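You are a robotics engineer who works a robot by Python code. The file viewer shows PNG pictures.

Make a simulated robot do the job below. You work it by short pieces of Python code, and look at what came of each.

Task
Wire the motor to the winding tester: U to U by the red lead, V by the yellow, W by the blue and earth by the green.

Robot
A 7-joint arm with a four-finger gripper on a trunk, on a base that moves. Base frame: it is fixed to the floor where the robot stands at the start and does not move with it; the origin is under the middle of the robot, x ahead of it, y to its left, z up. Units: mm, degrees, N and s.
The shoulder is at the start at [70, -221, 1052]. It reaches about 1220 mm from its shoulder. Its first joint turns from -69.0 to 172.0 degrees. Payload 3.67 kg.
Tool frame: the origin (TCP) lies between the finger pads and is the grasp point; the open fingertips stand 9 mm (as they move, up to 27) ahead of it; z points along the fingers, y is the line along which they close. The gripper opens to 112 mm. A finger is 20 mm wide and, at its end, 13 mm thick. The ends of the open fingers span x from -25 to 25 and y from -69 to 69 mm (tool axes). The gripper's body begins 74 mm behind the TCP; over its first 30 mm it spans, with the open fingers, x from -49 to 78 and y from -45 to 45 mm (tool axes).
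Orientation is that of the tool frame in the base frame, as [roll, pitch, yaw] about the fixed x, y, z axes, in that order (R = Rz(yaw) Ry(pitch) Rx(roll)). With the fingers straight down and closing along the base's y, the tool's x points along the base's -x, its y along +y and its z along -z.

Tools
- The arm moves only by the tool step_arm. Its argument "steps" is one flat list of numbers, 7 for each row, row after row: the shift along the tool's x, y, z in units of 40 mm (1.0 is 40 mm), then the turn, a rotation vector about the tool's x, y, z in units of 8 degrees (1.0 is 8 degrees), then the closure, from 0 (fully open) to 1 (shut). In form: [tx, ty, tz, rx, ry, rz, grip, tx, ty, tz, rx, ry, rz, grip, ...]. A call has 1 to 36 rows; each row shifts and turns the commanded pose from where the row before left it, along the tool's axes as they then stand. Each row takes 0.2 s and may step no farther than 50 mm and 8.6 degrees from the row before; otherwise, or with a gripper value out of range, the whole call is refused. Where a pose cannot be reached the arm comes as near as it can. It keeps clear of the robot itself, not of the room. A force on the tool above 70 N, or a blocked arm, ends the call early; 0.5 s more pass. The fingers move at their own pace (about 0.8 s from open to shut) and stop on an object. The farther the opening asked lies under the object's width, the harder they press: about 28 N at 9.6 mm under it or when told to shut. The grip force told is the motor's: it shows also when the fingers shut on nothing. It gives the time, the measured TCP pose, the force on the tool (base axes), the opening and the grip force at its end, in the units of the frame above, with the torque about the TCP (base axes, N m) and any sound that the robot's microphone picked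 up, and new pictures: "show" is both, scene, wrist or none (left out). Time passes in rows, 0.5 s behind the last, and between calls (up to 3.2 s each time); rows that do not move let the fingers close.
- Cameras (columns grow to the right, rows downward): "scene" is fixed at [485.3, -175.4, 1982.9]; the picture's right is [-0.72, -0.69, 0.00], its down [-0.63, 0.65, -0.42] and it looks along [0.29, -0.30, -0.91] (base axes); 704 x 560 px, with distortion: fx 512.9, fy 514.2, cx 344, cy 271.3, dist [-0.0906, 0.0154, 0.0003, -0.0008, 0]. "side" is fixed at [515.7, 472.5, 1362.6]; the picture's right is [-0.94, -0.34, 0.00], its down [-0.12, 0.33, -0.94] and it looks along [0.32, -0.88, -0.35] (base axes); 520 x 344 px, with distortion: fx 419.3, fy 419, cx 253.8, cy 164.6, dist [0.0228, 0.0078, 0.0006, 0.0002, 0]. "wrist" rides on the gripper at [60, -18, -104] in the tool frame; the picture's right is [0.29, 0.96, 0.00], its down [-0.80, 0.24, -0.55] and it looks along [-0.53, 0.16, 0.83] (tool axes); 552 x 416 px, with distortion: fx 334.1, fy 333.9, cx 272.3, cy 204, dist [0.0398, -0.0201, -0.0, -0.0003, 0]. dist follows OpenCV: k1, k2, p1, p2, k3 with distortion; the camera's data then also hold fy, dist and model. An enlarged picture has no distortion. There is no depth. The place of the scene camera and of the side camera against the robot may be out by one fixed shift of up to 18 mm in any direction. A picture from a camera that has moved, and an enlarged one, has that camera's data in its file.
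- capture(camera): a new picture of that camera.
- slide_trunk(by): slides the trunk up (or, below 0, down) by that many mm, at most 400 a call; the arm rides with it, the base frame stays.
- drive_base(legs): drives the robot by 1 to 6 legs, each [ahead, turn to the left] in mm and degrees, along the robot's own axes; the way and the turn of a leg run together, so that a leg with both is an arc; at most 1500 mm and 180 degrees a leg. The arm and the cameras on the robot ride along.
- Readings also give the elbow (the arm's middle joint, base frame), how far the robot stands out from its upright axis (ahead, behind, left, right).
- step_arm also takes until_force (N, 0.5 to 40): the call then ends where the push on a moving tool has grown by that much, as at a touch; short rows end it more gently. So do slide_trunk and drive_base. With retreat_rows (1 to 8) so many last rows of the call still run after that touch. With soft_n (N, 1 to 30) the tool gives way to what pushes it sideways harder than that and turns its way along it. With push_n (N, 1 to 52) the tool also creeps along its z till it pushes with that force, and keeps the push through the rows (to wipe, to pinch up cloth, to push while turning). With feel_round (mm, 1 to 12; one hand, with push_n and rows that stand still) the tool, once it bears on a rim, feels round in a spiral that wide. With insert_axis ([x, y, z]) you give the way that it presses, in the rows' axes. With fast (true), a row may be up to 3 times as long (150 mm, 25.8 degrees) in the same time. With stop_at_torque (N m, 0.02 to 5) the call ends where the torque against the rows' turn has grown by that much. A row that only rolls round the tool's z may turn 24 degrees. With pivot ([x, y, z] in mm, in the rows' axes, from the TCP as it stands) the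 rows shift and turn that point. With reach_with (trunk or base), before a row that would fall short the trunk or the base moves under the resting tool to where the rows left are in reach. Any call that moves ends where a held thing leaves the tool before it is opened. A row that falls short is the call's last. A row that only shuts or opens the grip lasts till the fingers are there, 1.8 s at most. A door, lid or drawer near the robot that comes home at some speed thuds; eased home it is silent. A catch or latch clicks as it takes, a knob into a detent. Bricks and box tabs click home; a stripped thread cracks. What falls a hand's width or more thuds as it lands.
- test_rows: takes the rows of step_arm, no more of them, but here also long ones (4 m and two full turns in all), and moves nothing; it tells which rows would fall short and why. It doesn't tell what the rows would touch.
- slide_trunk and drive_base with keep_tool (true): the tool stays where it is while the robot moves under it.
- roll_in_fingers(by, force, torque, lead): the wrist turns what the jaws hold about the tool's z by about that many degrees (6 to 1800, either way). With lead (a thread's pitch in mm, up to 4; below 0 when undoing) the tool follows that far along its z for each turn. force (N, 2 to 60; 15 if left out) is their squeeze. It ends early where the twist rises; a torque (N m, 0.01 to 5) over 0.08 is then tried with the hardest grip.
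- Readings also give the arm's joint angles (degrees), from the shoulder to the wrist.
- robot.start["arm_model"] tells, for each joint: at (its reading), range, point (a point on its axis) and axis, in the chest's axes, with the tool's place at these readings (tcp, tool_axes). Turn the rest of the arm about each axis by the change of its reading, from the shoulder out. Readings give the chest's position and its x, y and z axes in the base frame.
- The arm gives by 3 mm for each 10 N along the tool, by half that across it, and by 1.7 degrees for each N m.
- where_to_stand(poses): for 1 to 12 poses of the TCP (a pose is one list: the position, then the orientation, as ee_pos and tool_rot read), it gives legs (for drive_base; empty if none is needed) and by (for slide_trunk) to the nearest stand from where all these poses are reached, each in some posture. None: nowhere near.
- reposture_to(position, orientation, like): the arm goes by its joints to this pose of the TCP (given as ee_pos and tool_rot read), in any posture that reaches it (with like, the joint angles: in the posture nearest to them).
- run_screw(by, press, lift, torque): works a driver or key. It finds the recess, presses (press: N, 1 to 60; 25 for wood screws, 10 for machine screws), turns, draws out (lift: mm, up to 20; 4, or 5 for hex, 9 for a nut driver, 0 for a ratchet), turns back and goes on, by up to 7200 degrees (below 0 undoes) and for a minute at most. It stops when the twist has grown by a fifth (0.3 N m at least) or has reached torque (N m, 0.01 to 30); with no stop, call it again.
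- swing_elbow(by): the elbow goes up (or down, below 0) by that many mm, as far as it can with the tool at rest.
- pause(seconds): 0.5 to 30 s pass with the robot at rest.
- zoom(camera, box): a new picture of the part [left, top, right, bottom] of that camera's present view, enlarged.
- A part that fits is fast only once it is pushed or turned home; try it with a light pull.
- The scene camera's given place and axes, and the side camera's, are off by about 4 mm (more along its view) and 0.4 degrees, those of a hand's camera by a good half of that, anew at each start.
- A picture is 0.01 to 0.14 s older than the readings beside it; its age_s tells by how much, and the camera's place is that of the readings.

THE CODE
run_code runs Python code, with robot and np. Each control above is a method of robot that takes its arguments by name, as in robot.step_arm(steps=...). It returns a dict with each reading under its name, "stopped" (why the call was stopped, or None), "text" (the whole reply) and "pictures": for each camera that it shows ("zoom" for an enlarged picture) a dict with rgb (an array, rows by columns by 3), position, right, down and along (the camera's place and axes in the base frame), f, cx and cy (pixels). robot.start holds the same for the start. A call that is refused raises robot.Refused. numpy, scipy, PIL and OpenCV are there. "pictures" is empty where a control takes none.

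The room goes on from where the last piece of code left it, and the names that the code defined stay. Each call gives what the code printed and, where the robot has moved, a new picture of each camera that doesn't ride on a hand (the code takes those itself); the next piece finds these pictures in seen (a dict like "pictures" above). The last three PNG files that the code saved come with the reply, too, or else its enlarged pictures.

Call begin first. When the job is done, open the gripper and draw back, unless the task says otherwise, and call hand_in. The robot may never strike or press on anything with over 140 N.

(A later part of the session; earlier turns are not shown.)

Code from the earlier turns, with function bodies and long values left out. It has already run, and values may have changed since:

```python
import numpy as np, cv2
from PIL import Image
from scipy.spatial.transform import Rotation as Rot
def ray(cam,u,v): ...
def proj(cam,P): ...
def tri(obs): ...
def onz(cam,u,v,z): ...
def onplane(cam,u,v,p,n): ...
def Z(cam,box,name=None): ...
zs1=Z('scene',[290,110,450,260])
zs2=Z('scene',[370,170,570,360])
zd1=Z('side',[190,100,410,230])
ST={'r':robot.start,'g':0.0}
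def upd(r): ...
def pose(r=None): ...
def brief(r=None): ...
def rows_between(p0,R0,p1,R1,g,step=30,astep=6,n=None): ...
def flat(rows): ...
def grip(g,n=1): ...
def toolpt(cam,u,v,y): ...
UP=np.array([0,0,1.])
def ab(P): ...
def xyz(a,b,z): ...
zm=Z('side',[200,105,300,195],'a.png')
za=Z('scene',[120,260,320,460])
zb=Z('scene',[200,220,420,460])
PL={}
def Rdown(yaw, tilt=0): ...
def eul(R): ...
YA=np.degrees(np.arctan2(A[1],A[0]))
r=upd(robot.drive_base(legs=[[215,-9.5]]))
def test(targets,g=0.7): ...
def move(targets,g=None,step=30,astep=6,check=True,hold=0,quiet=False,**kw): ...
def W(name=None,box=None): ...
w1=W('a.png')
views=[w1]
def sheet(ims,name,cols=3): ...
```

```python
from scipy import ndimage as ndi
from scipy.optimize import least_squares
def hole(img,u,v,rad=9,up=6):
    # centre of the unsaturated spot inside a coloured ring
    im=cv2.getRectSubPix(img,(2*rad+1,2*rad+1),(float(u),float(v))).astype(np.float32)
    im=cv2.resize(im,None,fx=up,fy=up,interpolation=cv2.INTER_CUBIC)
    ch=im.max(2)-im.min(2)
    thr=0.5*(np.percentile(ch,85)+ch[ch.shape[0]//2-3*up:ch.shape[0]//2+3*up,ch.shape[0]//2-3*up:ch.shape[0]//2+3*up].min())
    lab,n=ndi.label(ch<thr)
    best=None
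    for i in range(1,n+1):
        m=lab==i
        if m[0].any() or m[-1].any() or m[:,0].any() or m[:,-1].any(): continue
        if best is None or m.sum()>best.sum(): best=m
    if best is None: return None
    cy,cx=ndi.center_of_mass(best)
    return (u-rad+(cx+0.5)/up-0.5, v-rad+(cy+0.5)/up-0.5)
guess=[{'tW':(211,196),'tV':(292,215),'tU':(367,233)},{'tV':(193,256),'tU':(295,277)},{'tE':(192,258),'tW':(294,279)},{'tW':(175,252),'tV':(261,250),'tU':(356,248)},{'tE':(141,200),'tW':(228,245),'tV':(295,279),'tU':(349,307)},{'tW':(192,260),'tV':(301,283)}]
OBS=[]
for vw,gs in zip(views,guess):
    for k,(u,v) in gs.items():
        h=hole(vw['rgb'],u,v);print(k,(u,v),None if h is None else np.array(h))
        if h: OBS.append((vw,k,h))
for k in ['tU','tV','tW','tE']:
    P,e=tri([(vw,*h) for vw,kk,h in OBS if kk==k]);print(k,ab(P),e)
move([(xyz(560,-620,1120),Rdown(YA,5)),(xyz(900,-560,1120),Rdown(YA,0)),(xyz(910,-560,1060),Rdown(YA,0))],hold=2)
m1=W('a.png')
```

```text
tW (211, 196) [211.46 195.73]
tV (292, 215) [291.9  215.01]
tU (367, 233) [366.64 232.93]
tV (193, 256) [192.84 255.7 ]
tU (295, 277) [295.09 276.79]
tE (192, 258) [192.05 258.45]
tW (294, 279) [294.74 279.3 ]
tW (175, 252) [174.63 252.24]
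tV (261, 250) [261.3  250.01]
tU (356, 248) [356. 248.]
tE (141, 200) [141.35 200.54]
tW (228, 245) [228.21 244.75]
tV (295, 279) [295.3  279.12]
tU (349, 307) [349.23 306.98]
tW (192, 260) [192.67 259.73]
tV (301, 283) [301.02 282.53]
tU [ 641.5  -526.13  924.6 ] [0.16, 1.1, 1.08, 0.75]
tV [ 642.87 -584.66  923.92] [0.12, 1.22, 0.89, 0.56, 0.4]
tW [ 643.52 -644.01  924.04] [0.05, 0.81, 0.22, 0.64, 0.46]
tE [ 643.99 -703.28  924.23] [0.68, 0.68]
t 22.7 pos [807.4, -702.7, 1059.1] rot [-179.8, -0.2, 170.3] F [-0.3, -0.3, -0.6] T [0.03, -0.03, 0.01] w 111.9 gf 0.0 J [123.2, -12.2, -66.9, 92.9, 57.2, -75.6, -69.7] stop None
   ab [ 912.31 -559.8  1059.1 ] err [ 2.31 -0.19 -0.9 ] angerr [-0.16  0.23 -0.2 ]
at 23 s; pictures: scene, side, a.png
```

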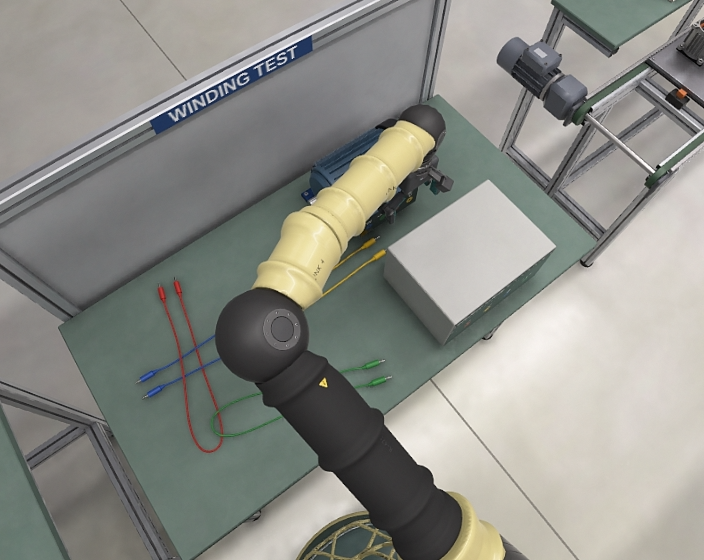

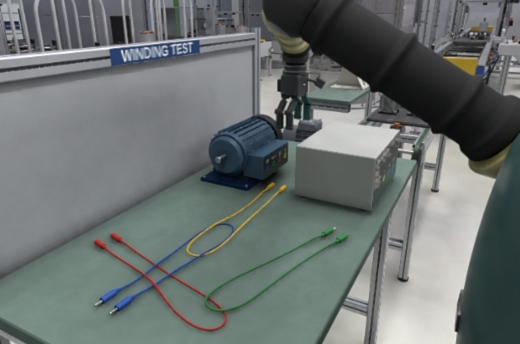

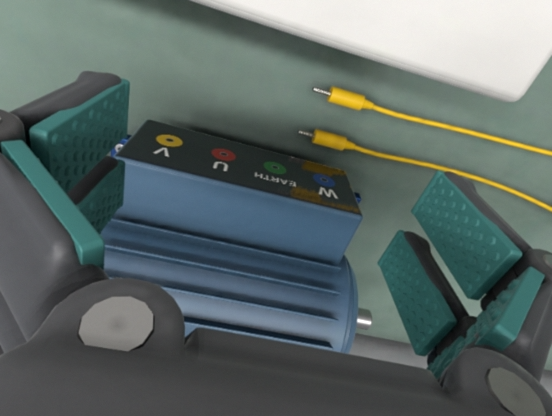

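```python
mv=[m1]
for a,b,z,yw,tl in [(915,-600,990,0,0),(915,-520,990,0,0),(905,-560,1045,0,20),(900,-480,1050,-40,20),(905,-620,1050,30,15)]:
    move([(xyz(a,b,z),Rdown(YA+yw,tl))],hold=2)
    mv.append(W())
sheet(mv,'a.png')
```

```text
t 24.3 pos [805.0, -742.5, 989.0] rot [179.8, 0.3, 170.8] F [-0.7, -0.6, 0.1] T [0.01, -0.01, 0.01] w 111.9 gf 0.1 J [119.1, -7.4, -64.8, 91.3, 60.2, -71.1, -72.9] stop None
   ab [ 916.51 -599.45  989.  ] err [ 1.58  0.29 -1.  ] angerr [ 0.15 -0.33  0.3 ]
t 25.8 pos [814.9, -663.5, 990.2] rot [180.0, -0.3, 170.4] F [-0.1, 0.1, 0.9] T [0.0, 0.01, 0.0] w 111.9 gf 0.0 J [120.3, -15.5, -63.3, 97.8, 61.5, -70.8, -70.3] stop None
   ab [ 913.23 -519.9   990.2 ] err [-1.73  0.39  0.2 ] angerr [ 0.05  0.3  -0.1 ]
t 27.2 pos [800.1, -701.6, 1044.8] rot [-179.9, 20.1, 170.4] F [0.4, -0.2, 0.4] T [0.0, -0.02, 0.0] w 111.9 gf 0.1 J [129.7, -11.6, -61.9, 105.2, 76.0, -62.7, -85.5] stop None
   ab [ 904.92 -559.92 1044.8 ] err [-0.06  0.09 -0.2 ] angerr [-0.11 -0.08 -0.13]
t 32.2 pos [809.0, -622.9, 1050.3] rot [179.9, 20.0, 130.7] F [0.9, 0.4, -0.4] T [0.02, 0.01, 0.02] w 111.9 gf 0.1 J [148.5, -9.6, -36.1, 112.0, 40.2, -31.5, -16.6] stop None
   ab [ 900.71 -480.83 1050.3 ] err [ 0.57 -0.94  0.3 ] angerr [ 0.06 -0.07  0.23]
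t 35.5 pos [788.7, -759.4, 1049.3] rot [180.0, 14.9, -159.7] F [0.6, -0.6, -0.1] T [0.04, -0.01, -0.01] w 111.9 gf 0.0 J [154.7, 23.2, -29.4, 93.7, 10.7, -47.5, -73.6] stop None
   ab [ 903.22 -618.81 1049.3 ] err [-1.56  1.47 -0.7 ] angerr [-0.03  0.09 -0.2 ]
at 35 s; pictures: scene, side, a.png
```

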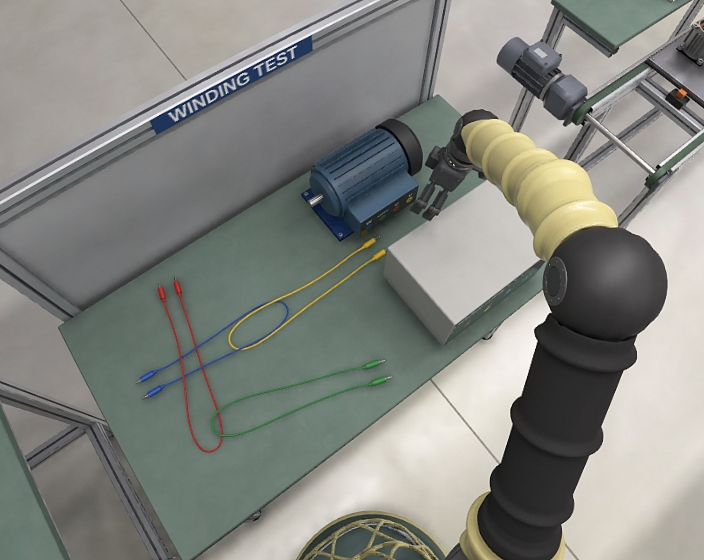

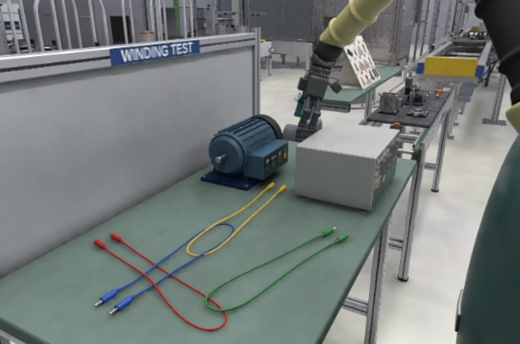

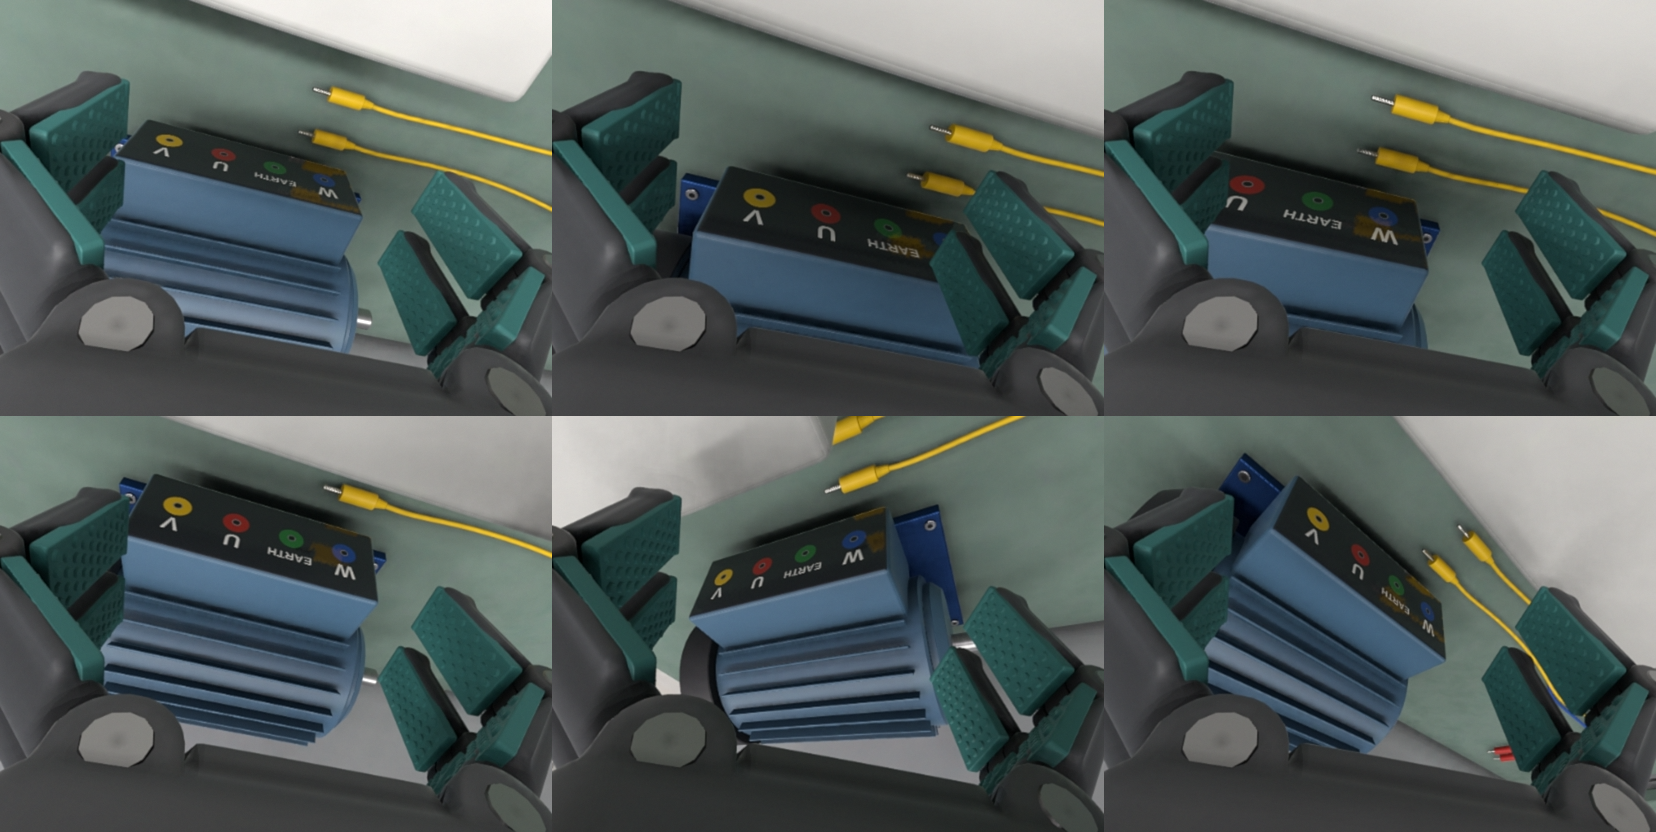

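```python
g2=[{'mV':(169,141),'mU':(223,155),'mE':(275,168),'mW':(323,180)},{'mV':(207,197),'mU':(274,214),'mE':(335,228)},{'mU':(142,184),'mE':(214,201),'mW':(279,216)},{'mV':(177,90),'mU':(236,107),'mE':(291,122),'mW':(343,137)},{'mV':(172,161),'mU':(210,150),'mE':(253,137),'mW':(302,124)},{'mV':(214,103),'mU':(256,139),'mE':(293,169),'mW':(323,195)}]
for vw,gs in zip(mv,g2):
    for k,(u,v) in gs.items():
        h=hole(vw['rgb'],u,v,rad=6);print(k,(u,v),None if h is None else np.array(h))
        if h and np.hypot(h[0]-u,h[1]-v)<2: OBS.append((vw,k,h))
for k in ['mV','mU','mE','mW']:
    P,e=tri([(vw,*h) for vw,kk,h in OBS if kk==k]);print(k,ab(P),e)
def corr(cam,x):
    c=dict(cam);M=np.stack([cam['right'],cam['down'],cam['along']],1)
    M2=M@Rot.from_rotvec(np.radians(x[3:6])).as_matrix()
    c['position']=np.array(cam['position'])+M@x[:3];c['right'],c['down'],c['along']=M2[:,0],M2[:,1],M2[:,2]
    return c
def bundle(OBS):
    names=sorted({k for _,k,_ in OBS});vids=[]
    for vw,_,_ in OBS:
        if id(vw) not in vids: vids.append(id(vw))
    P0=np.concatenate([tri([(vw,*h) for vw,kk,h in OBS if kk==k])[0] for k in names])
    def res(x):
        he=x[:6];P=x[6:6+3*len(names)].reshape(-1,3);nz=x[6+3*len(names):].reshape(-1,6);o=[]
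        for vw,k,h in OBS:
            c=corr(vw,he+nz[vids.index(id(vw))]);o+=list((proj(c,P[names.index(k)])[0]-h)/0.3)
        o+=list(he[:3]/2.0)+list(he[3:]/0.25)+list((nz/np.array([.2,.2,.2,.05,.05,.05])).ravel())
        return np.array(o)
    s=least_squares(res,np.r_[np.zeros(6),P0,np.zeros(6*len(vids))])
    cov=np.linalg.inv(s.jac.T@s.jac);sd=np.sqrt(np.diag(cov))
    print('he',s.x[:6],'sd',sd[:6],'rms px',0.3*np.sqrt(np.mean(s.fun[:2*len(OBS)]**2)))
    out={}
    for i,k in enumerate(names):
        out[k]=s.x[6+3*i:9+3*i];print(k,ab(out[k]),sd[6+3*i:9+3*i])
    print(s.x[6+3*len(names):].reshape(-1,6))
    return s.x[:6],out
HE,SK=bundle(OBS)
```

```text
mV (169, 141) [169.28 139.61]
mU (223, 155) [223.4  153.57]
mE (275, 168) [274.73 166.72]
mW (323, 180) [323.62 179.16]
mV (207, 197) [207.42 196.69]
mU (274, 214) [273.79 212.52]
mE (335, 228) [335.94 227.38]
mU (142, 184) None
mE (214, 201) [213.49 199.94]
mW (279, 216) [278.98 215.57]
mV (177, 90) [177.5  89.1]
mU (236, 107) [235.97 106.01]
mE (291, 122) [291.24 121.64]
mW (343, 137) [342.87 136.36]
mV (172, 161) [170.94 160.31]
mU (210, 150) [209.64 149.16]
mE (253, 137) [252.86 136.62]
mW (302, 124) [301.4 122.4]
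mV (214, 103) [214.28 102.44]
mU (256, 139) [256.54 138.28]
mE (293, 169) [292.46 168.51]
mW (323, 195) [323.49 194.7 ]
mV [ 969.66 -625.25  921.82] [0.77, 0.47, 1.95, 0.59, 0.29]
mU [ 969.16 -583.35  921.87] [0.73, 0.49, 1.79, 0.49, 0.26]
mE [ 968.53 -541.75  922.09] [0.83, 0.53, 1.14, 1.48, 0.77, 0.27]
mW [ 968.3  -500.08  922.01] [1.07, 1.1, 1.41, 0.8, 0.41]
he [ 0.39 -1.02 -2.18 -0.35 -0.17 -0.06] sd [0.76 0.77 0.72 0.13 0.14 0.13] rms px 0.1746841740216247
mE [ 968.31 -542.17  923.  ] [0.41 0.47 1.04]
mU [ 968.75 -584.12  923.14] [0.42 0.47 1.09]
mV [ 969.12 -626.16  923.28] [0.44 0.5  1.13]
mW [ 968.06 -500.25  922.8 ] [0.44 0.49 1.07]
tE [ 644.78 -703.93  924.35] [1.36 0.49 1.34]
tU [ 641.68 -525.83  925.45] [0.6  0.5  0.98]
tV [ 642.89 -584.84  924.88] [0.49 0.47 0.92]
tW [ 643.6  -644.28  924.84] [0.47 0.47 0.92]
[[ 0.04  0.11  0.07 -0.03  0.01  0.01]
 [-0.39 -0.11 -0.02  0.02 -0.08  0.02]
 [ 0.11 -0.33  0.09  0.07  0.03  0.  ]
 [ 0.36 -0.13 -0.02  0.03  0.08 -0.02]
 [-0.14  0.18 -0.08 -0.04 -0.03 -0.02]
 [-0.04  0.15 -0.11 -0.03 -0.01  0.  ]
 [-0.24  0.09 -0.05 -0.03 -0.07  0.  ]
 [-0.29  0.16 -0.02 -0.04 -0.07  0.  ]
 [ 0.54  0.01  0.05 -0.    0.12 -0.  ]
 [ 0.28 -0.44 -0.03  0.12  0.08  0.03]
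 [-0.22  0.26  0.05 -0.08 -0.06 -0.02]
 [-0.    0.04  0.04 -0.01  0.   -0.01]]
at 35 s; pictures: none, as the robot has not moved
```

```python
def fitfixed(obs):
    def res(x):
        o=[]
        for cam,P,h in obs: o+=list((proj(corr(cam,x),P)[0]-h)/0.7)
        return np.array(o+list(x[:3]/10)+list(x[3:]/0.4))
    s=least_squares(res,np.zeros(6));print(s.x,s.fun[:-6]*0.7);return s.x
XS=fitfixed([(zs1,SK['mW'],(346,438)),(zs1,SK['mE'],(397,404)),(zs1,SK['mU'],(447,371)),(zs1,SK['mV'],(497,338)),(zs2,SK['tU'],(338,456)),(zs2,SK['tV'],(397,410)),(zs2,SK['tW'],(455,367)),(zs2,SK['tE'],(511,325))])
XD=fitfixed([(zm,SK['mW'],(327,240)),(zm,SK['mE'],(351,224)),(zm,SK['mU'],(373,208)),(zm,SK['mV'],(395,194)),(zd1,SK['tU'],(447,221)),(zd1,SK['tV'],(459,203))])
# yellow plugs from the wrist views
cv_=[corr(v,HE) for v in mv]
print('y2 tip',[ab(x) if i==0 else x for i,x in enumerate(tri([(cv_[0],314,90),(cv_[1],379,128),(cv_[2],269,99),(cv_[5],356,111)]))])
print('y1 tip',[ab(x) if i==0 else x for i,x in enumerate(tri([(cv_[0],299,132),(cv_[1],356,175),(cv_[2],254,151),(cv_[3],325,72),(cv_[4],274,76),(cv_[5],320,135)]))])
for n,a,b in [('t_top_back_l',(106,234),(251,129)),('t_top_front_l',(303,456),(441,159)),('t_top_front_r',(605,228),(497,92)),('t_top_back_r',(402,32),(339,71))]:
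    P,e=tri([(corr(zs2,XS),*a),(corr(zd1,XD),*b)]);print(n,ab(P),e)
def L(c,pts): 
    P=np.array([onz(corr(c,XS),u,v,858) for u,v in pts]);return np.linalg.norm(np.diff(P,axis=0),axis=1).sum()
print('green',L(zb,[(476,343),(420,353),(340,378),(270,395),(200,413),(150,436),(127,460),(122,480),(133,498),(160,504),(200,494),(270,462),(350,427),(420,400),(491,382)]))
print('yellow',L(zb,[(474,65),(440,88),(400,117),(340,155),(275,187),(215,218),(180,248),(165,275),(172,294),(190,301),(225,288),(280,256),(340,211),(420,150),(497,94)]))
print('red',L(za,[(202,116),(215,160),(235,210),(249,272),(258,350),(263,420),(275,480),(298,522),(325,534),(350,520),(363,485),(352,420),(325,345),(292,245),(268,165),(247,99)]))
```

```text
[16.43  1.71 -7.97  0.08 -1.01 -0.32] [-0.48 -0.49 -0.14 -0.03  0.24 -0.23 -0.02  0.11  2.05 -0.55  0.45  0.95
 -0.58  0.53 -1.45 -0.17]
[ 4.4  -6.44 -3.54  0.09 -0.02 -0.19] [-0.05  0.15 -0.15 -0.17  0.33  0.37 -0.21 -0.32  0.49 -0.69 -0.38  0.62]
y2 tip [array([ 913.61, -523.88,  871.9 ]), [0.8, 0.68, 0.86, 0.76]]
y1 tip [array([ 953.9 , -522.59,  869.3 ]), [0.09, 0.89, 1.6, 1.12, 0.81, 0.37]]
t_top_back_l [ 860.52 -465.18 1016.05] [2.02, 2.02]
t_top_front_l [ 643.87 -468.8  1016.84] [0.39, 0.39]
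t_top_front_r [ 645.69 -761.23 1019.12] [0.65, 0.65]
t_top_back_r [ 860.15 -759.32 1020.  ] [0.88, 0.88]
green 739.4990900651571
yellow 817.9895721349391
red 780.9194586766054
at 35 s; pictures: none, as the robot has not moved
```

```python
def WC(name=None,box=None): 
    return corr(W(name,box),HE)
za_c=corr(za,XS);zb_c=corr(zb,XS)
for n,c,tip,rear in [('r1',za_c,(188,63),(202,116)),('r2',za_c,(233,47),(247,99)),('b1',za_c,(117,344),(180,307)),('b2',za_c,(137,387),(200,349)),('y1',zb_c,(513,40),(474,65)),('g1',zb_c,(527,326),(476,343)),('g2',zb_c,(542,365),(491,382))]:
    t=onz(c,*tip,866);q=onz(c,*rear,866);d=t-q
    PL[n]=(t,np.degrees(np.arctan2(d[1],d[0])));print(n,ab(t),np.linalg.norm(d),PL[n][1])
def hd(yaw): return np.array([np.cos(np.radians(yaw)),np.sin(np.radians(yaw)),0])
t,yw=PL['r1']
move([(xyz(900,-560,1120),Rdown(YA)),(xyz(1000,-250,1100),Rdown(yw)),(t-hd(yw)*60+UP*90,Rdown(yw))],hold=2)
v1=WC('a.png')
```

```text
r1 [1169.07  -16.63  866.  ] 53.78578320444247 -23.625169899922444
r2 [1159.45  -55.9   866.  ] 53.131330294310914 -24.140745388700793
b1 [980.49 142.9  866.  ] 54.94404168242195 77.65059776848487
b2 [939.96 145.06 866.  ] 54.55381488108604 77.97519571827657
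y1 [ 953.52 -522.8   866.  ] 51.993660190317385 -99.97994893824502
g1 [ 695.94 -342.58  866.  ] 52.10916304487808 -116.87492062667346
g2 [ 657.6  -330.93  866.  ] 51.37858766652497 -117.119327860398
t 41.9 pos [1095.4, -184.5, 955.9] rot [-179.8, 0.0, 156.3] F [-0.3, 0.0, 0.6] T [0.01, 0.03, -0.04] w 111.9 gf 0.0 J [129.9, -13.5, 4.9, 71.7, 5.6, -57.2, 24.4] stop None
   ab [1110.83   -1.18  955.9 ] err [ 0.08  0.81 -0.1 ] angerr [-0.18  0.08 -0.07]
at 42 s; pictures: scene, side, a.png
```

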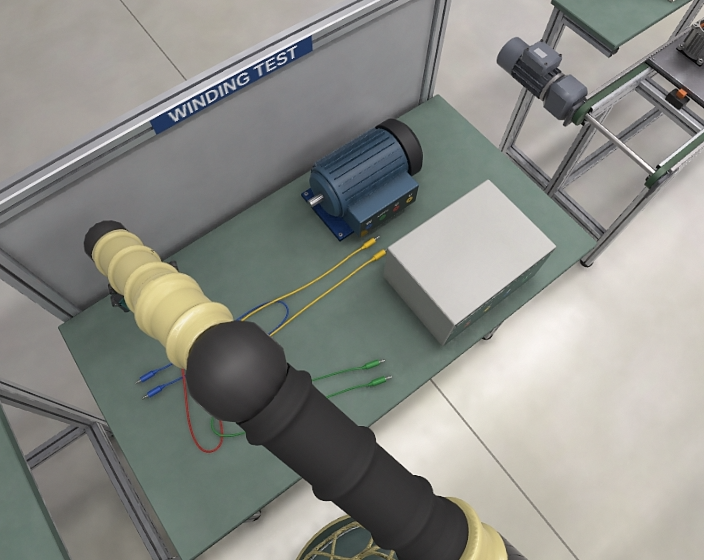

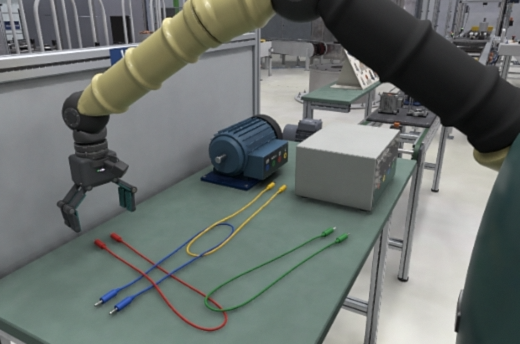

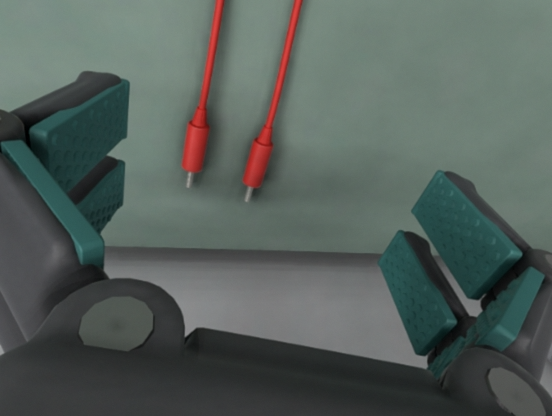

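```python
v1z=WC('a.png',[170,100,320,215])
move([(xyz(1110,70,920),Rdown(yw))],hold=2)
v2=WC('b.png')
grip(0.875)
r=move([(xyz(1110,70,900),Rdown(yw))],hold=2)
r=move([(xyz(1110,70,878),Rdown(yw))],step=2,until_force=3)
print(r['text'])
r=upd(robot.pause(seconds=0.5));brief();print(r.get('mean force'))
ZTOUCH=pose()[0][2]
move([(xyz(1110,70,930),Rdown(yw))])
```

```text
t 43.4 pos [1103.4, -113.6, 920.7] rot [-179.8, 0.0, 156.3] F [-0.6, 0.2, 0.1] T [-0.02, 0.02, -0.01] w 111.9 gf 0.1 J [125.9, -14.7, 11.5, 68.0, -1.2, -56.6, 33.2] stop None
   ab [1107.02   70.07  920.7 ] err [-2.93  0.56  0.7 ] angerr [-0.18  0.08 -0.07]
t 45.2 pos [1105.4, -114.7, 900.0] rot [179.5, 0.1, 156.4] F [-0.5, 0.1, -0.2] T [0.0, 0.02, 0.04] w 13.6 gf 0.1 J [124.7, -14.7, 11.4, 68.3, -1.2, -54.7, 33.0] stop None
   ab [1109.17   69.32  900.  ] err [-0.93 -0.54  0.  ] angerr [ 0.42 -0.29  0.03]
t 47.6 pos [1107.1, -115.4, 887.3] rot [179.8, 0.0, 156.7] F [-0.5, 0.1, 1.1] T [0.0, 0.01, 0.01] w 13.6 gf 0.1 J [123.4, -14.9, 11.1, 67.7, -1.4, -54.5, 32.9] stop stopped in row 9: the force on the tool changed by as much as was asked; the commanded pose now lies on the row's line, as far along as the tool got
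   ab [1110.96   68.91  887.3 ] err [ 0.77 -1.24  9.3 ] angerr [ 0.18 -0.08  0.33]
t: 47.6
ee_pos: [1107.1, -115.4, 887.3]
tool_rot: [179.8, 0.0, 156.7]
wrist_force: [-0.5, 0.1, 1.1]
ft_torque: [0.0, 0.01, 0.01]
grip_width: 13.6
grasp_force: 0.1
joint angles: [123.4, -14.9, 11.1, 67.7, -1.4, -54.5, 32.9]
elbow: [698.3, -184.8, 1356.2]
joints allow a turn about the tool's z of: [40.0, -230.0]
trunk travel left (down, up): [-559.0, 281.0]
robot x, y, heading: [212.0, -19.5, -9.7]
stands out: [962.0, 280.0, 300.0, 304.0]
chest position: [213.6, -17.9, 1110.3]
chest axes: [[0.9858, -0.1678, -0.0001], [0.1678, 0.9858, 0.0001], [0.0001, -0.0002, 1.0]]
stopped in row 9: the force on the tool changed by as much as was asked; the commanded pose now lies on the row's line, as far along as the tool got
t 48.1 pos [1107.1, -115.4, 887.3] rot [179.8, 0.0, 156.7] F [-0.5, 0.4, 0.7] T [-0.03, 0.0, 0.0] w 13.6 gf 0.0 J [123.4, -14.9, 11.1, 67.7, -1.4, -54.5, 32.9] stop None
[-0.32, 0.19, 0.99]
t 49.0 pos [1105.7, -111.9, 928.8] rot [-179.9, 0.0, 156.5] F [-0.4, 0.0, 0.5] T [-0.02, -0.02, 0.02] w 13.6 gf 0.0 J [126.0, -13.4, 13.8, 67.5, -4.3, -57.6, 35.1] stop None
   ab [1109.     72.13  928.8 ] err [-0.63  2.26 -1.2 ] angerr [-0.09  0.04  0.13]
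at 49 s; pictures: scene, side, a.png, b.png
```

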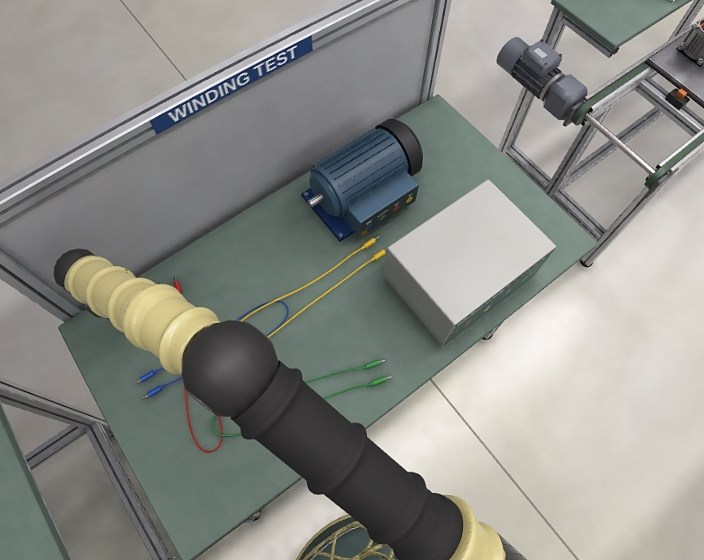

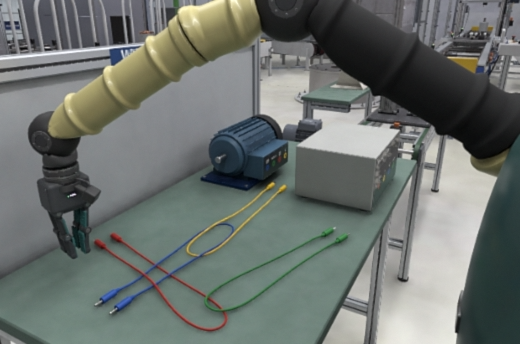

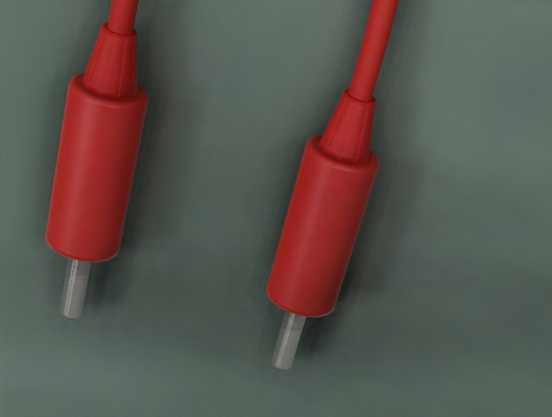

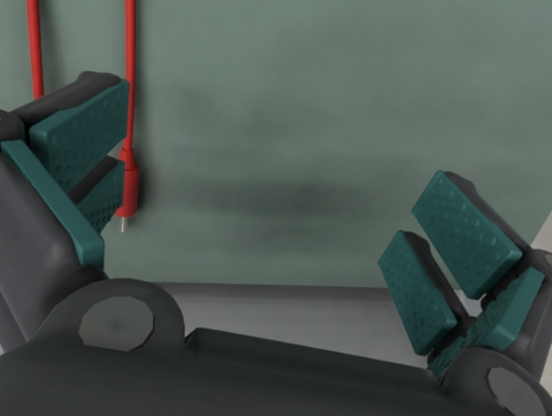

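```python
from scipy.optimize import minimize
ZP=867.0
def cmask(img,col):
    h=cv2.cvtColor(img,cv2.COLOR_RGB2HSV).astype(int);H,S_,V=h[...,0],h[...,1],h[...,2]
    if col=='r': m=((H<10)|(H>170))&(S_>110)&(V>40)
    if col=='y': m=(H>15)&(H<35)&(S_>130)&(V>60)
    if col=='b': m=(H>102)&(H<125)&(S_>115)&(V>40)
    if col=='g': m=(H>52)&(H<76)&(S_>105)&(V>35)
    return m
DIM=dict(r=7.0,L=27.0,pin=15.0,cone=10.0,r1=4.5,r2=3.0)
def circ(c,d,r,n=28):
    u=np.cross(d,[0.01,0.02,1.]);u/=np.linalg.norm(u);v=np.cross(d,u);t=np.linspace(0,2*np.pi,n,endpoint=False)
    return c+r*(np.outer(np.cos(t),u)+np.outer(np.sin(t),v))
def hulls(cam,F,d,D=None):
    D=D or DIM   # F: centre of the body's front face, d: direction of the pin
    out=[]
    for s0,r0,s1,r1 in [(0,D['r'],-D['L'],D['r']),(-D['L'],D['r1'],-D['L']-D['cone'],D['r2']),(0,2,D['pin'],2)]:
        P=np.vstack([circ(F+d*s0,d,r0),circ(F+d*s1,d,r1)])
        out.append(cv2.convexHull(proj(cam,P).astype(np.float32))[:,0])
    return out
def render(cam,F,d,D=None):
    m=np.zeros(cam['rgb'].shape[:2],np.uint8)
    for h in hulls(cam,F,d,D)[:2]: cv2.fillConvexPoly(m,np.round(h*16).astype(np.int32),255,cv2.LINE_AA,4)
    return m/255.
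def overlay(cam,F,d,name=None,D=None,im=None):
    im=cam['rgb'].copy() if im is None else im
    for h in hulls(cam,F,d,D): cv2.polylines(im,[np.round(h*16).astype(np.int32)],True,(255,255,255),1,cv2.LINE_AA,4)
    if name: Image.fromarray(im).save(name)
    return im
m=cmask(v1z['rgb'],'r').astype(float)
tip=onz(v1z,283,368,ZP);rear=onz(v1z,358,93,ZP);print(ab(tip),ab(rear),np.linalg.norm(tip-rear))
d0=(tip-rear)/np.linalg.norm(tip-rear);F0=tip-15*d0;y0=np.degrees(np.arctan2(d0[1],d0[0]))
roi=ndi.binary_dilation(render(v1z,F0,d0)>0.5,iterations=20)
def cost(x):
    D=dict(DIM,r=x[3],L=x[4]);return (((render(v1z,np.array([x[0],x[1],ZP]),hd(x[2]),D)-m)**2)*roi).sum()
x0=np.array([F0[0],F0[1],y0,7,27]);s=minimize(cost,x0,method='Nelder-Mead',options=dict(initial_simplex=np.vstack([x0,x0+np.diag([1.5,1.5,2,0.7,2])]),xatol=0.02,fatol=0.5))
print(s.x,s.fun);F=np.array([s.x[0],s.x[1],ZP]);print('pin',(tip-F)@hd(s.x[2]),'rear',(rear-F)@hd(s.x[2]))
overlay(v1z,F,hd(s.x[2]),'a.png',dict(DIM,r=s.x[3],L=s.x[4]))
print(ab(tri([(v1z,283,368),(v2,123,232)])[0]))
```

```text
[1173.03  -16.7   867.  ] [1117.76   -4.53  867.  ] 56.58865627756788
[1138.89 -204.39  -22.92    6.36   29.18] 144.04599769319492
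pin 16.30304114626072 rear -40.27698279692228
[1170.68  -16.29  871.41]
at 49 s; pictures: a.png
```

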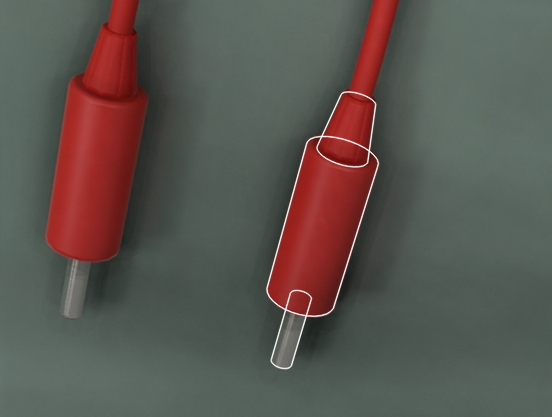

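```python
DIM.update(r=6.35,L=29.2,pin=15.0,cone=10.0);ZP=866.8
def fitplug(cam,col,F0,y0,name=None,z=None,it=25):
    z=ZP if z is None else z
    m=cmask(cam['rgb'],col).astype(float)
    x0=np.array([F0[0],F0[1],y0])
    for k in range(2):
        roi=ndi.binary_dilation(render(cam,np.array([x0[0],x0[1],z]),hd(x0[2]))>0.5,iterations=it if k==0 else 10)
        f=lambda x:(((render(cam,np.array([x[0],x[1],z]),hd(x[2]))-m)**2)*roi).sum()
        s=minimize(f,x0,method='Nelder-Mead',options=dict(initial_simplex=np.vstack([x0,x0+np.diag([2,2,4.])/(k+1)]),xatol=0.03,fatol=0.5));x0=s.x
    F=np.array([x0[0],x0[1],z]);area=render(cam,F,hd(x0[2])).sum()
    print('plug',col,'F ab',ab(F),'yaw %.1f'%x0[2],'misfit %.3f'%(s.fun/area))
    if name: overlay(cam,F,hd(x0[2]),name)
    return F,x0[2]
def goto(p,R,tol=0.5,atol=0.3,n=3,g=None,**kw):
    for i in range(n):
        r=move([(p,R)],g=g,hold=1,quiet=True,**kw)
        pm,Rm=pose()
        if r['stopped'] or (np.linalg.norm(pm-p)<tol and np.degrees(Rot.from_matrix(Rm@R.T).magnitude())<atol): break
    brief();print('   ab',ab(pm),'err',pm-p,'ang',np.degrees(Rot.from_matrix(Rm@R.T).as_rotvec()),'tries',i+1)
    return r
def G(w): return float(np.clip(1-w/112,0,1))
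Fr=F.copy();ywr=s.x[2];OUT=31
pg=Fr-hd(ywr)*OUT
goto(np.array([pg[0],pg[1],915]),Rdown(ywr),g=G(28))
v=WC('a.png',[170,130,370,280]);Fr,ywr=fitplug(v,'r',Fr,ywr,'a.png')
```

```text
t 51.3 pos [1109.2, -192.2, 914.9] rot [-179.9, 0.0, 157.4] F [-0.6, 1.1, 0.0] T [0.01, -0.01, -0.04] w 27.6 gf 0.2 J [124.9, -7.9, 12.4, 68.9, -6.9, -56.1, 30.3] stop None
   ab [1125.71   -6.49  914.9 ] err [-1.14  0.11 -0.1 ] ang [-0.09  0.04  0.32] tries 3
plug r F ab [1155.91  -13.4   866.8 ] yaw -22.8 misfit 0.009
at 51 s; pictures: scene, side, a.png
```

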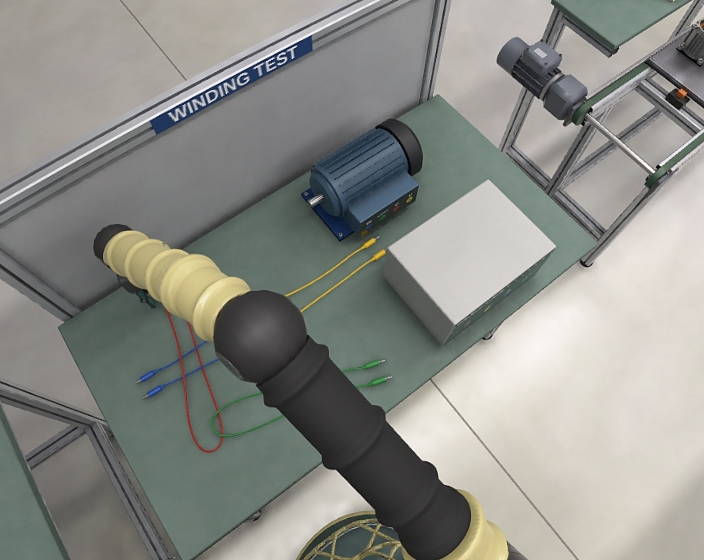

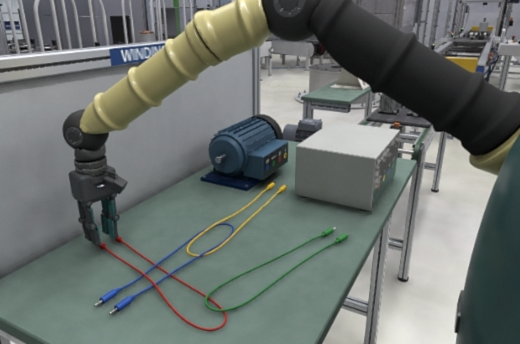

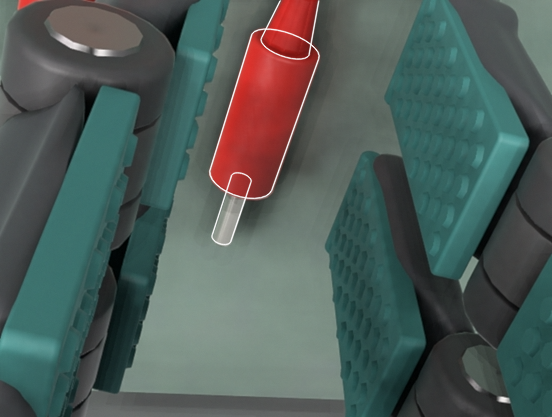

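```python
pg=Fr-hd(ywr)*OUT
goto(np.array([pg[0],pg[1],894]),Rdown(ywr),step=10,n=2)
move([(np.array([pg[0],pg[1],888.2]),Rdown(ywr))],step=2,until_force=4)
r=grip(1.0);brief()
r=grip(1.0,2);brief()
va=WC('a.png',[170,150,370,300])
p,R=pose()
move([(p+UP*40,R)],step=10,hold=2)
vb=WC('b.png',[170,150,370,300])
vs=Z('side',[70,180,150,260],'c.png')
```

```text
t 52.9 pos [1109.4, -192.9, 893.6] rot [179.9, 0.1, 157.0] F [-0.4, -0.5, 0.8] T [0.0, 0.0, -0.02] w 27.6 gf 0.0 J [123.7, -8.1, 12.1, 69.1, -6.7, -54.5, 30.6] stop None
   ab [1126.02   -7.15  893.6 ] err [ 0.14 -0.9  -0.4 ] ang [ 0.05 -0.13 -0.23] tries 2
t 54.0 pos [1109.4, -190.9, 888.6] rot [179.9, 0.0, 157.7] F [-0.3, -0.1, -0.5] T [0.0, 0.01, -0.01] w 27.6 gf 0.0 J [123.3, -8.1, 12.2, 69.1, -6.9, -54.2, 30.2] stop None
   ab [1125.69   -5.18  888.6 ] err [0.14 1.1  0.4 ] angerr [ 0.09 -0.04  0.47]
t 54.6 pos [1109.1, -190.9, 888.4] rot [179.9, 0.0, 157.7] F [-0.3, 0.4, -0.1] T [-0.04, 0.01, -0.02] w 12.7 gf 27.6 J [123.3, -8.1, 12.2, 69.1, -6.9, -54.1, 30.2] stop None
t 55.1 pos [1109.1, -191.0, 888.4] rot [179.9, 0.0, 157.7] F [0.6, -0.4, 0.5] T [-0.02, 0.01, 0.0] w 12.7 gf 28.0 J [123.3, -8.1, 12.2, 69.1, -6.9, -54.1, 30.2] stop None
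t 56.5 pos [1109.4, -190.6, 927.9] rot [179.9, 0.0, 157.7] F [0.2, 0.0, -1.0] T [0.01, -0.04, -0.03] w 12.7 gf 27.8 J [125.9, -7.8, 12.5, 69.1, -6.4, -56.8, 29.9] stop None
   ab [1125.64   -4.88  927.9 ] err [ 0.3  0.4 -0.5] angerr [0. 0. 0.]
at 56 s; pictures: scene, side, a.png, b.png, c.png
```

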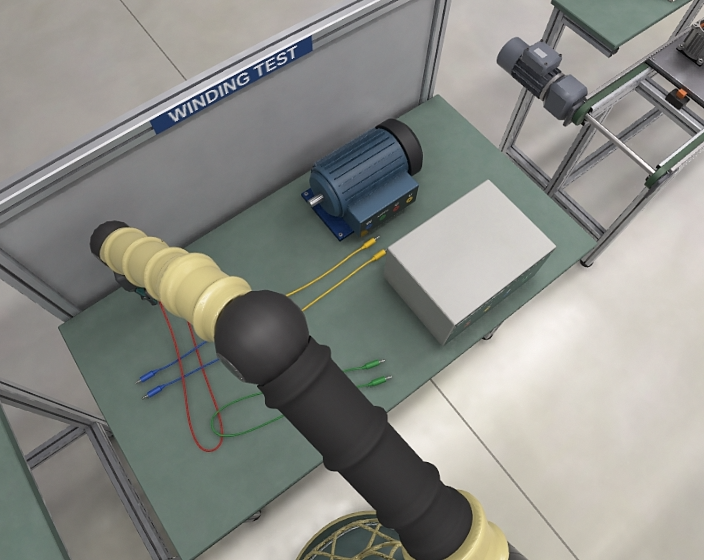

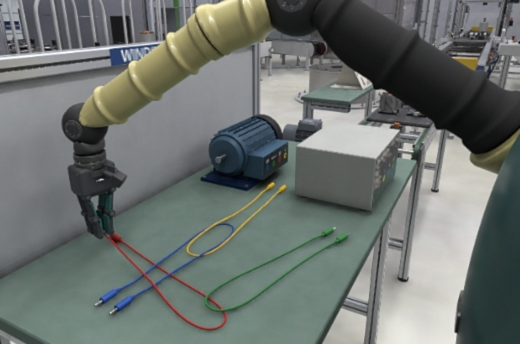

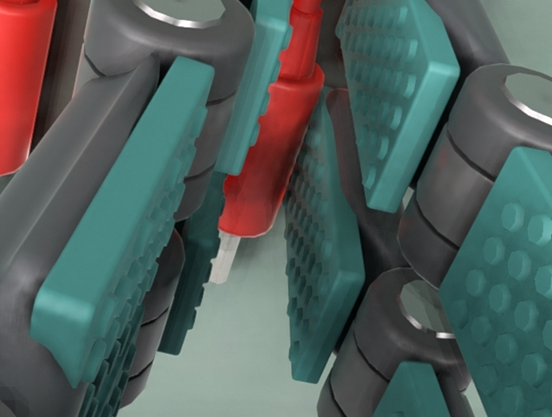

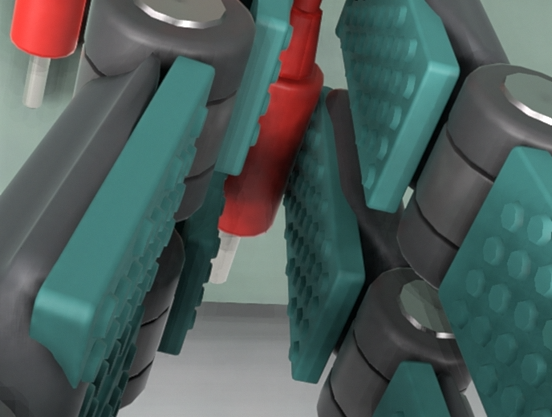

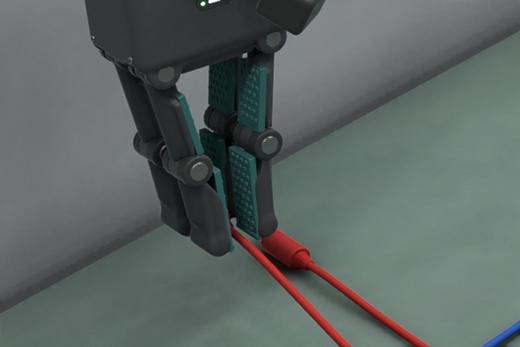

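```python
move([(xyz(1100,0,990),Rdown(ywr)),(xyz(1055,195,990),Rdown(YA-15)),(xyz(1072,192,910),Rdown(YA-15))],step=20,hold=2)
vs=Z('side',[0,190,240,344],'a.png');vs=Z('scene',[50,260,290,480],'b.png')
```

```text
t 61.0 pos [1089.7, 12.2, 910.7] rot [179.8, -0.3, 155.6] F [-0.1, 0.5, -0.3] T [0.03, 0.0, 0.02] w 12.7 gf 27.7 J [122.4, -14.9, 27.4, 64.9, -17.7, -59.0, 51.2] stop None
   ab [1072.74  191.89  910.7 ] err [ 0.71 -0.24  0.7 ] angerr [0.31 0.19 0.1 ]
at 61 s; pictures: scene, side, a.png, b.png
```

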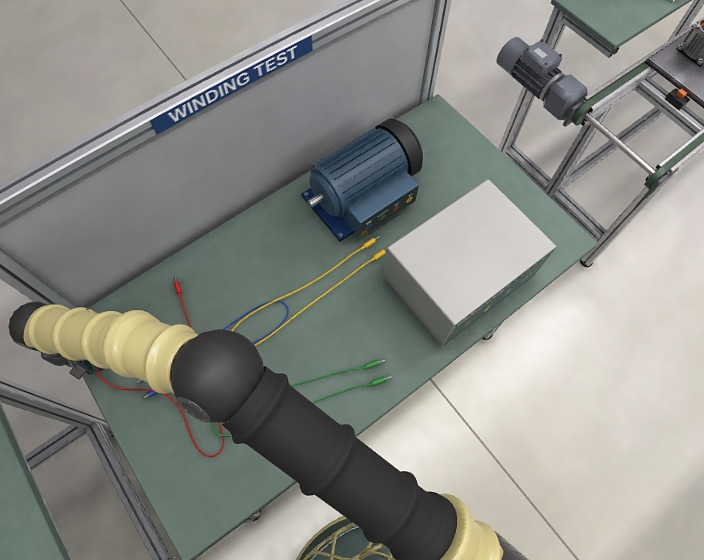

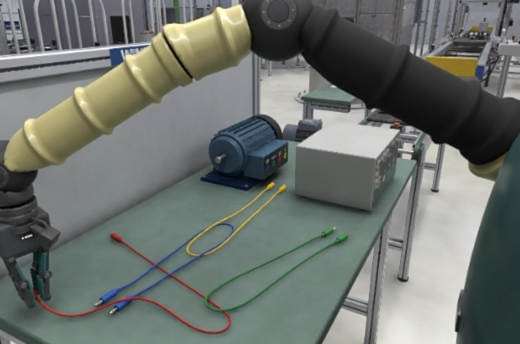

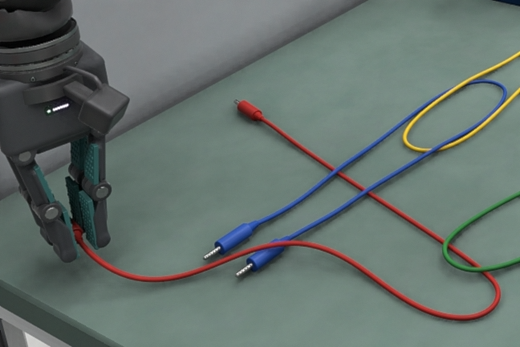

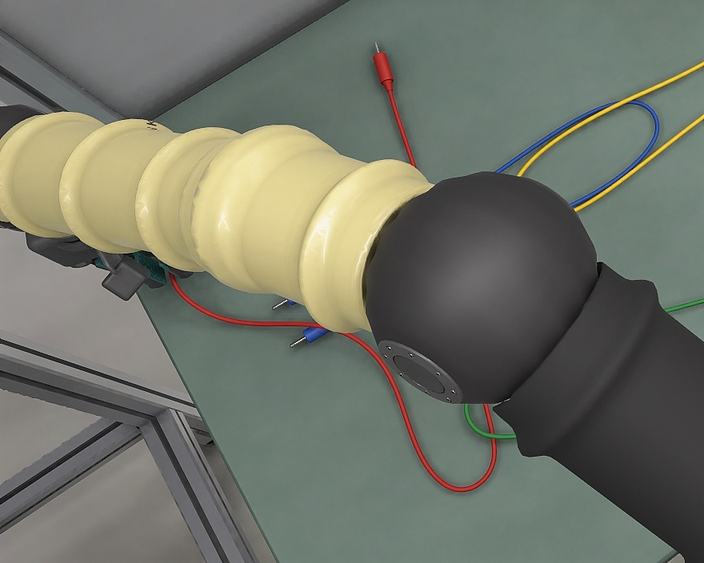

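```python
move([(xyz(1030,200,1010),Rdown(YA)),(xyz(930,235,1090),Rdown(YA+15)),(xyz(985,235,1010),Rdown(YA+5)),(xyz(1045,210,945),Rdown(YA-5)),(xyz(1085,192,900),Rdown(YA-10))],step=20,hold=2)
vs=Z('side',[0,190,240,344],'a.png')
```

```text
t 67.0 pos [1099.5, 10.6, 899.7] rot [-179.7, -0.1, 160.4] F [-0.2, -0.5, -0.2] T [0.02, 0.0, -0.03] w 12.7 gf 27.8 J [120.0, -14.8, 28.0, 62.1, -20.1, -59.9, 47.0] stop None
   ab [1082.67  191.92  899.7 ] err [-2.31  0.31 -0.3 ] angerr [-0.25  0.19 -0.1 ]
at 67 s; pictures: scene, side, a.png
```

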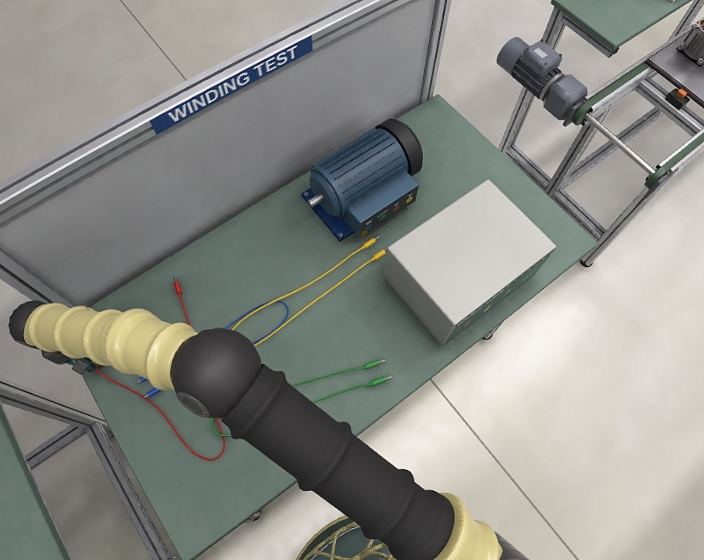

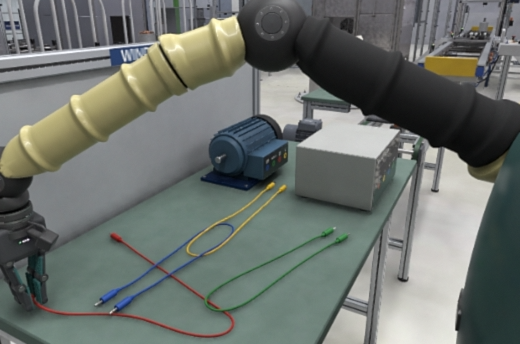

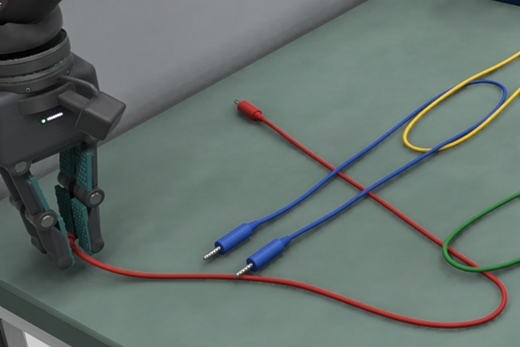

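```python
def place(P,R):
    move([(np.array([P[0],P[1],895]),R)],step=15,hold=1,quiet=True)
    move([(np.array([P[0],P[1],888.5]),R)],step=2,until_force=3,quiet=True)
    grip(G(28),2);p,R=pose()
    move([(p+UP*50,R)],step=15)
place(xyz(1085,190,0),Rdown(YA-10))
v=WC('a.png')
move([(xyz(1050,150,1050),Rdown(YA-10)),(xyz(950,-330,1080),Rdown(YA-60)),(xyz(930,-370,980),Rdown(YA-90))],hold=2,g=G(40))
v=WC('b.png')
vs=Z('side',[0,190,240,344],'c.png')
```

```text
t 71.5 pos [1101.9, 8.4, 937.6] rot [179.8, 0.2, 160.5] F [-0.1, -0.8, 0.9] T [0.0, -0.05, 0.01] w 27.9 gf 0.0 J [122.6, -14.3, 28.5, 62.3, -18.9, -61.8, 46.2] stop None
   ab [1085.4   190.15  937.6 ] err [ 0.6 -0.4  0.4] angerr [ 0.09 -0.03  0.  ]
t 77.9 pos [853.8, -517.1, 982.7] rot [-179.9, 0.2, 80.3] F [0.7, 0.5, -0.2] T [0.03, 0.0, -0.01] w 39.5 gf 0.1 J [149.1, 12.0, -8.2, 104.4, -8.8, -43.5, 83.2] stop None
   ab [ 927.44 -369.09  982.7 ] err [-2.38  1.32  2.7 ] angerr [-0.18  0.13 -0.2 ]
at 78 s; pictures: scene, side, a.png, b.png, c.png
```

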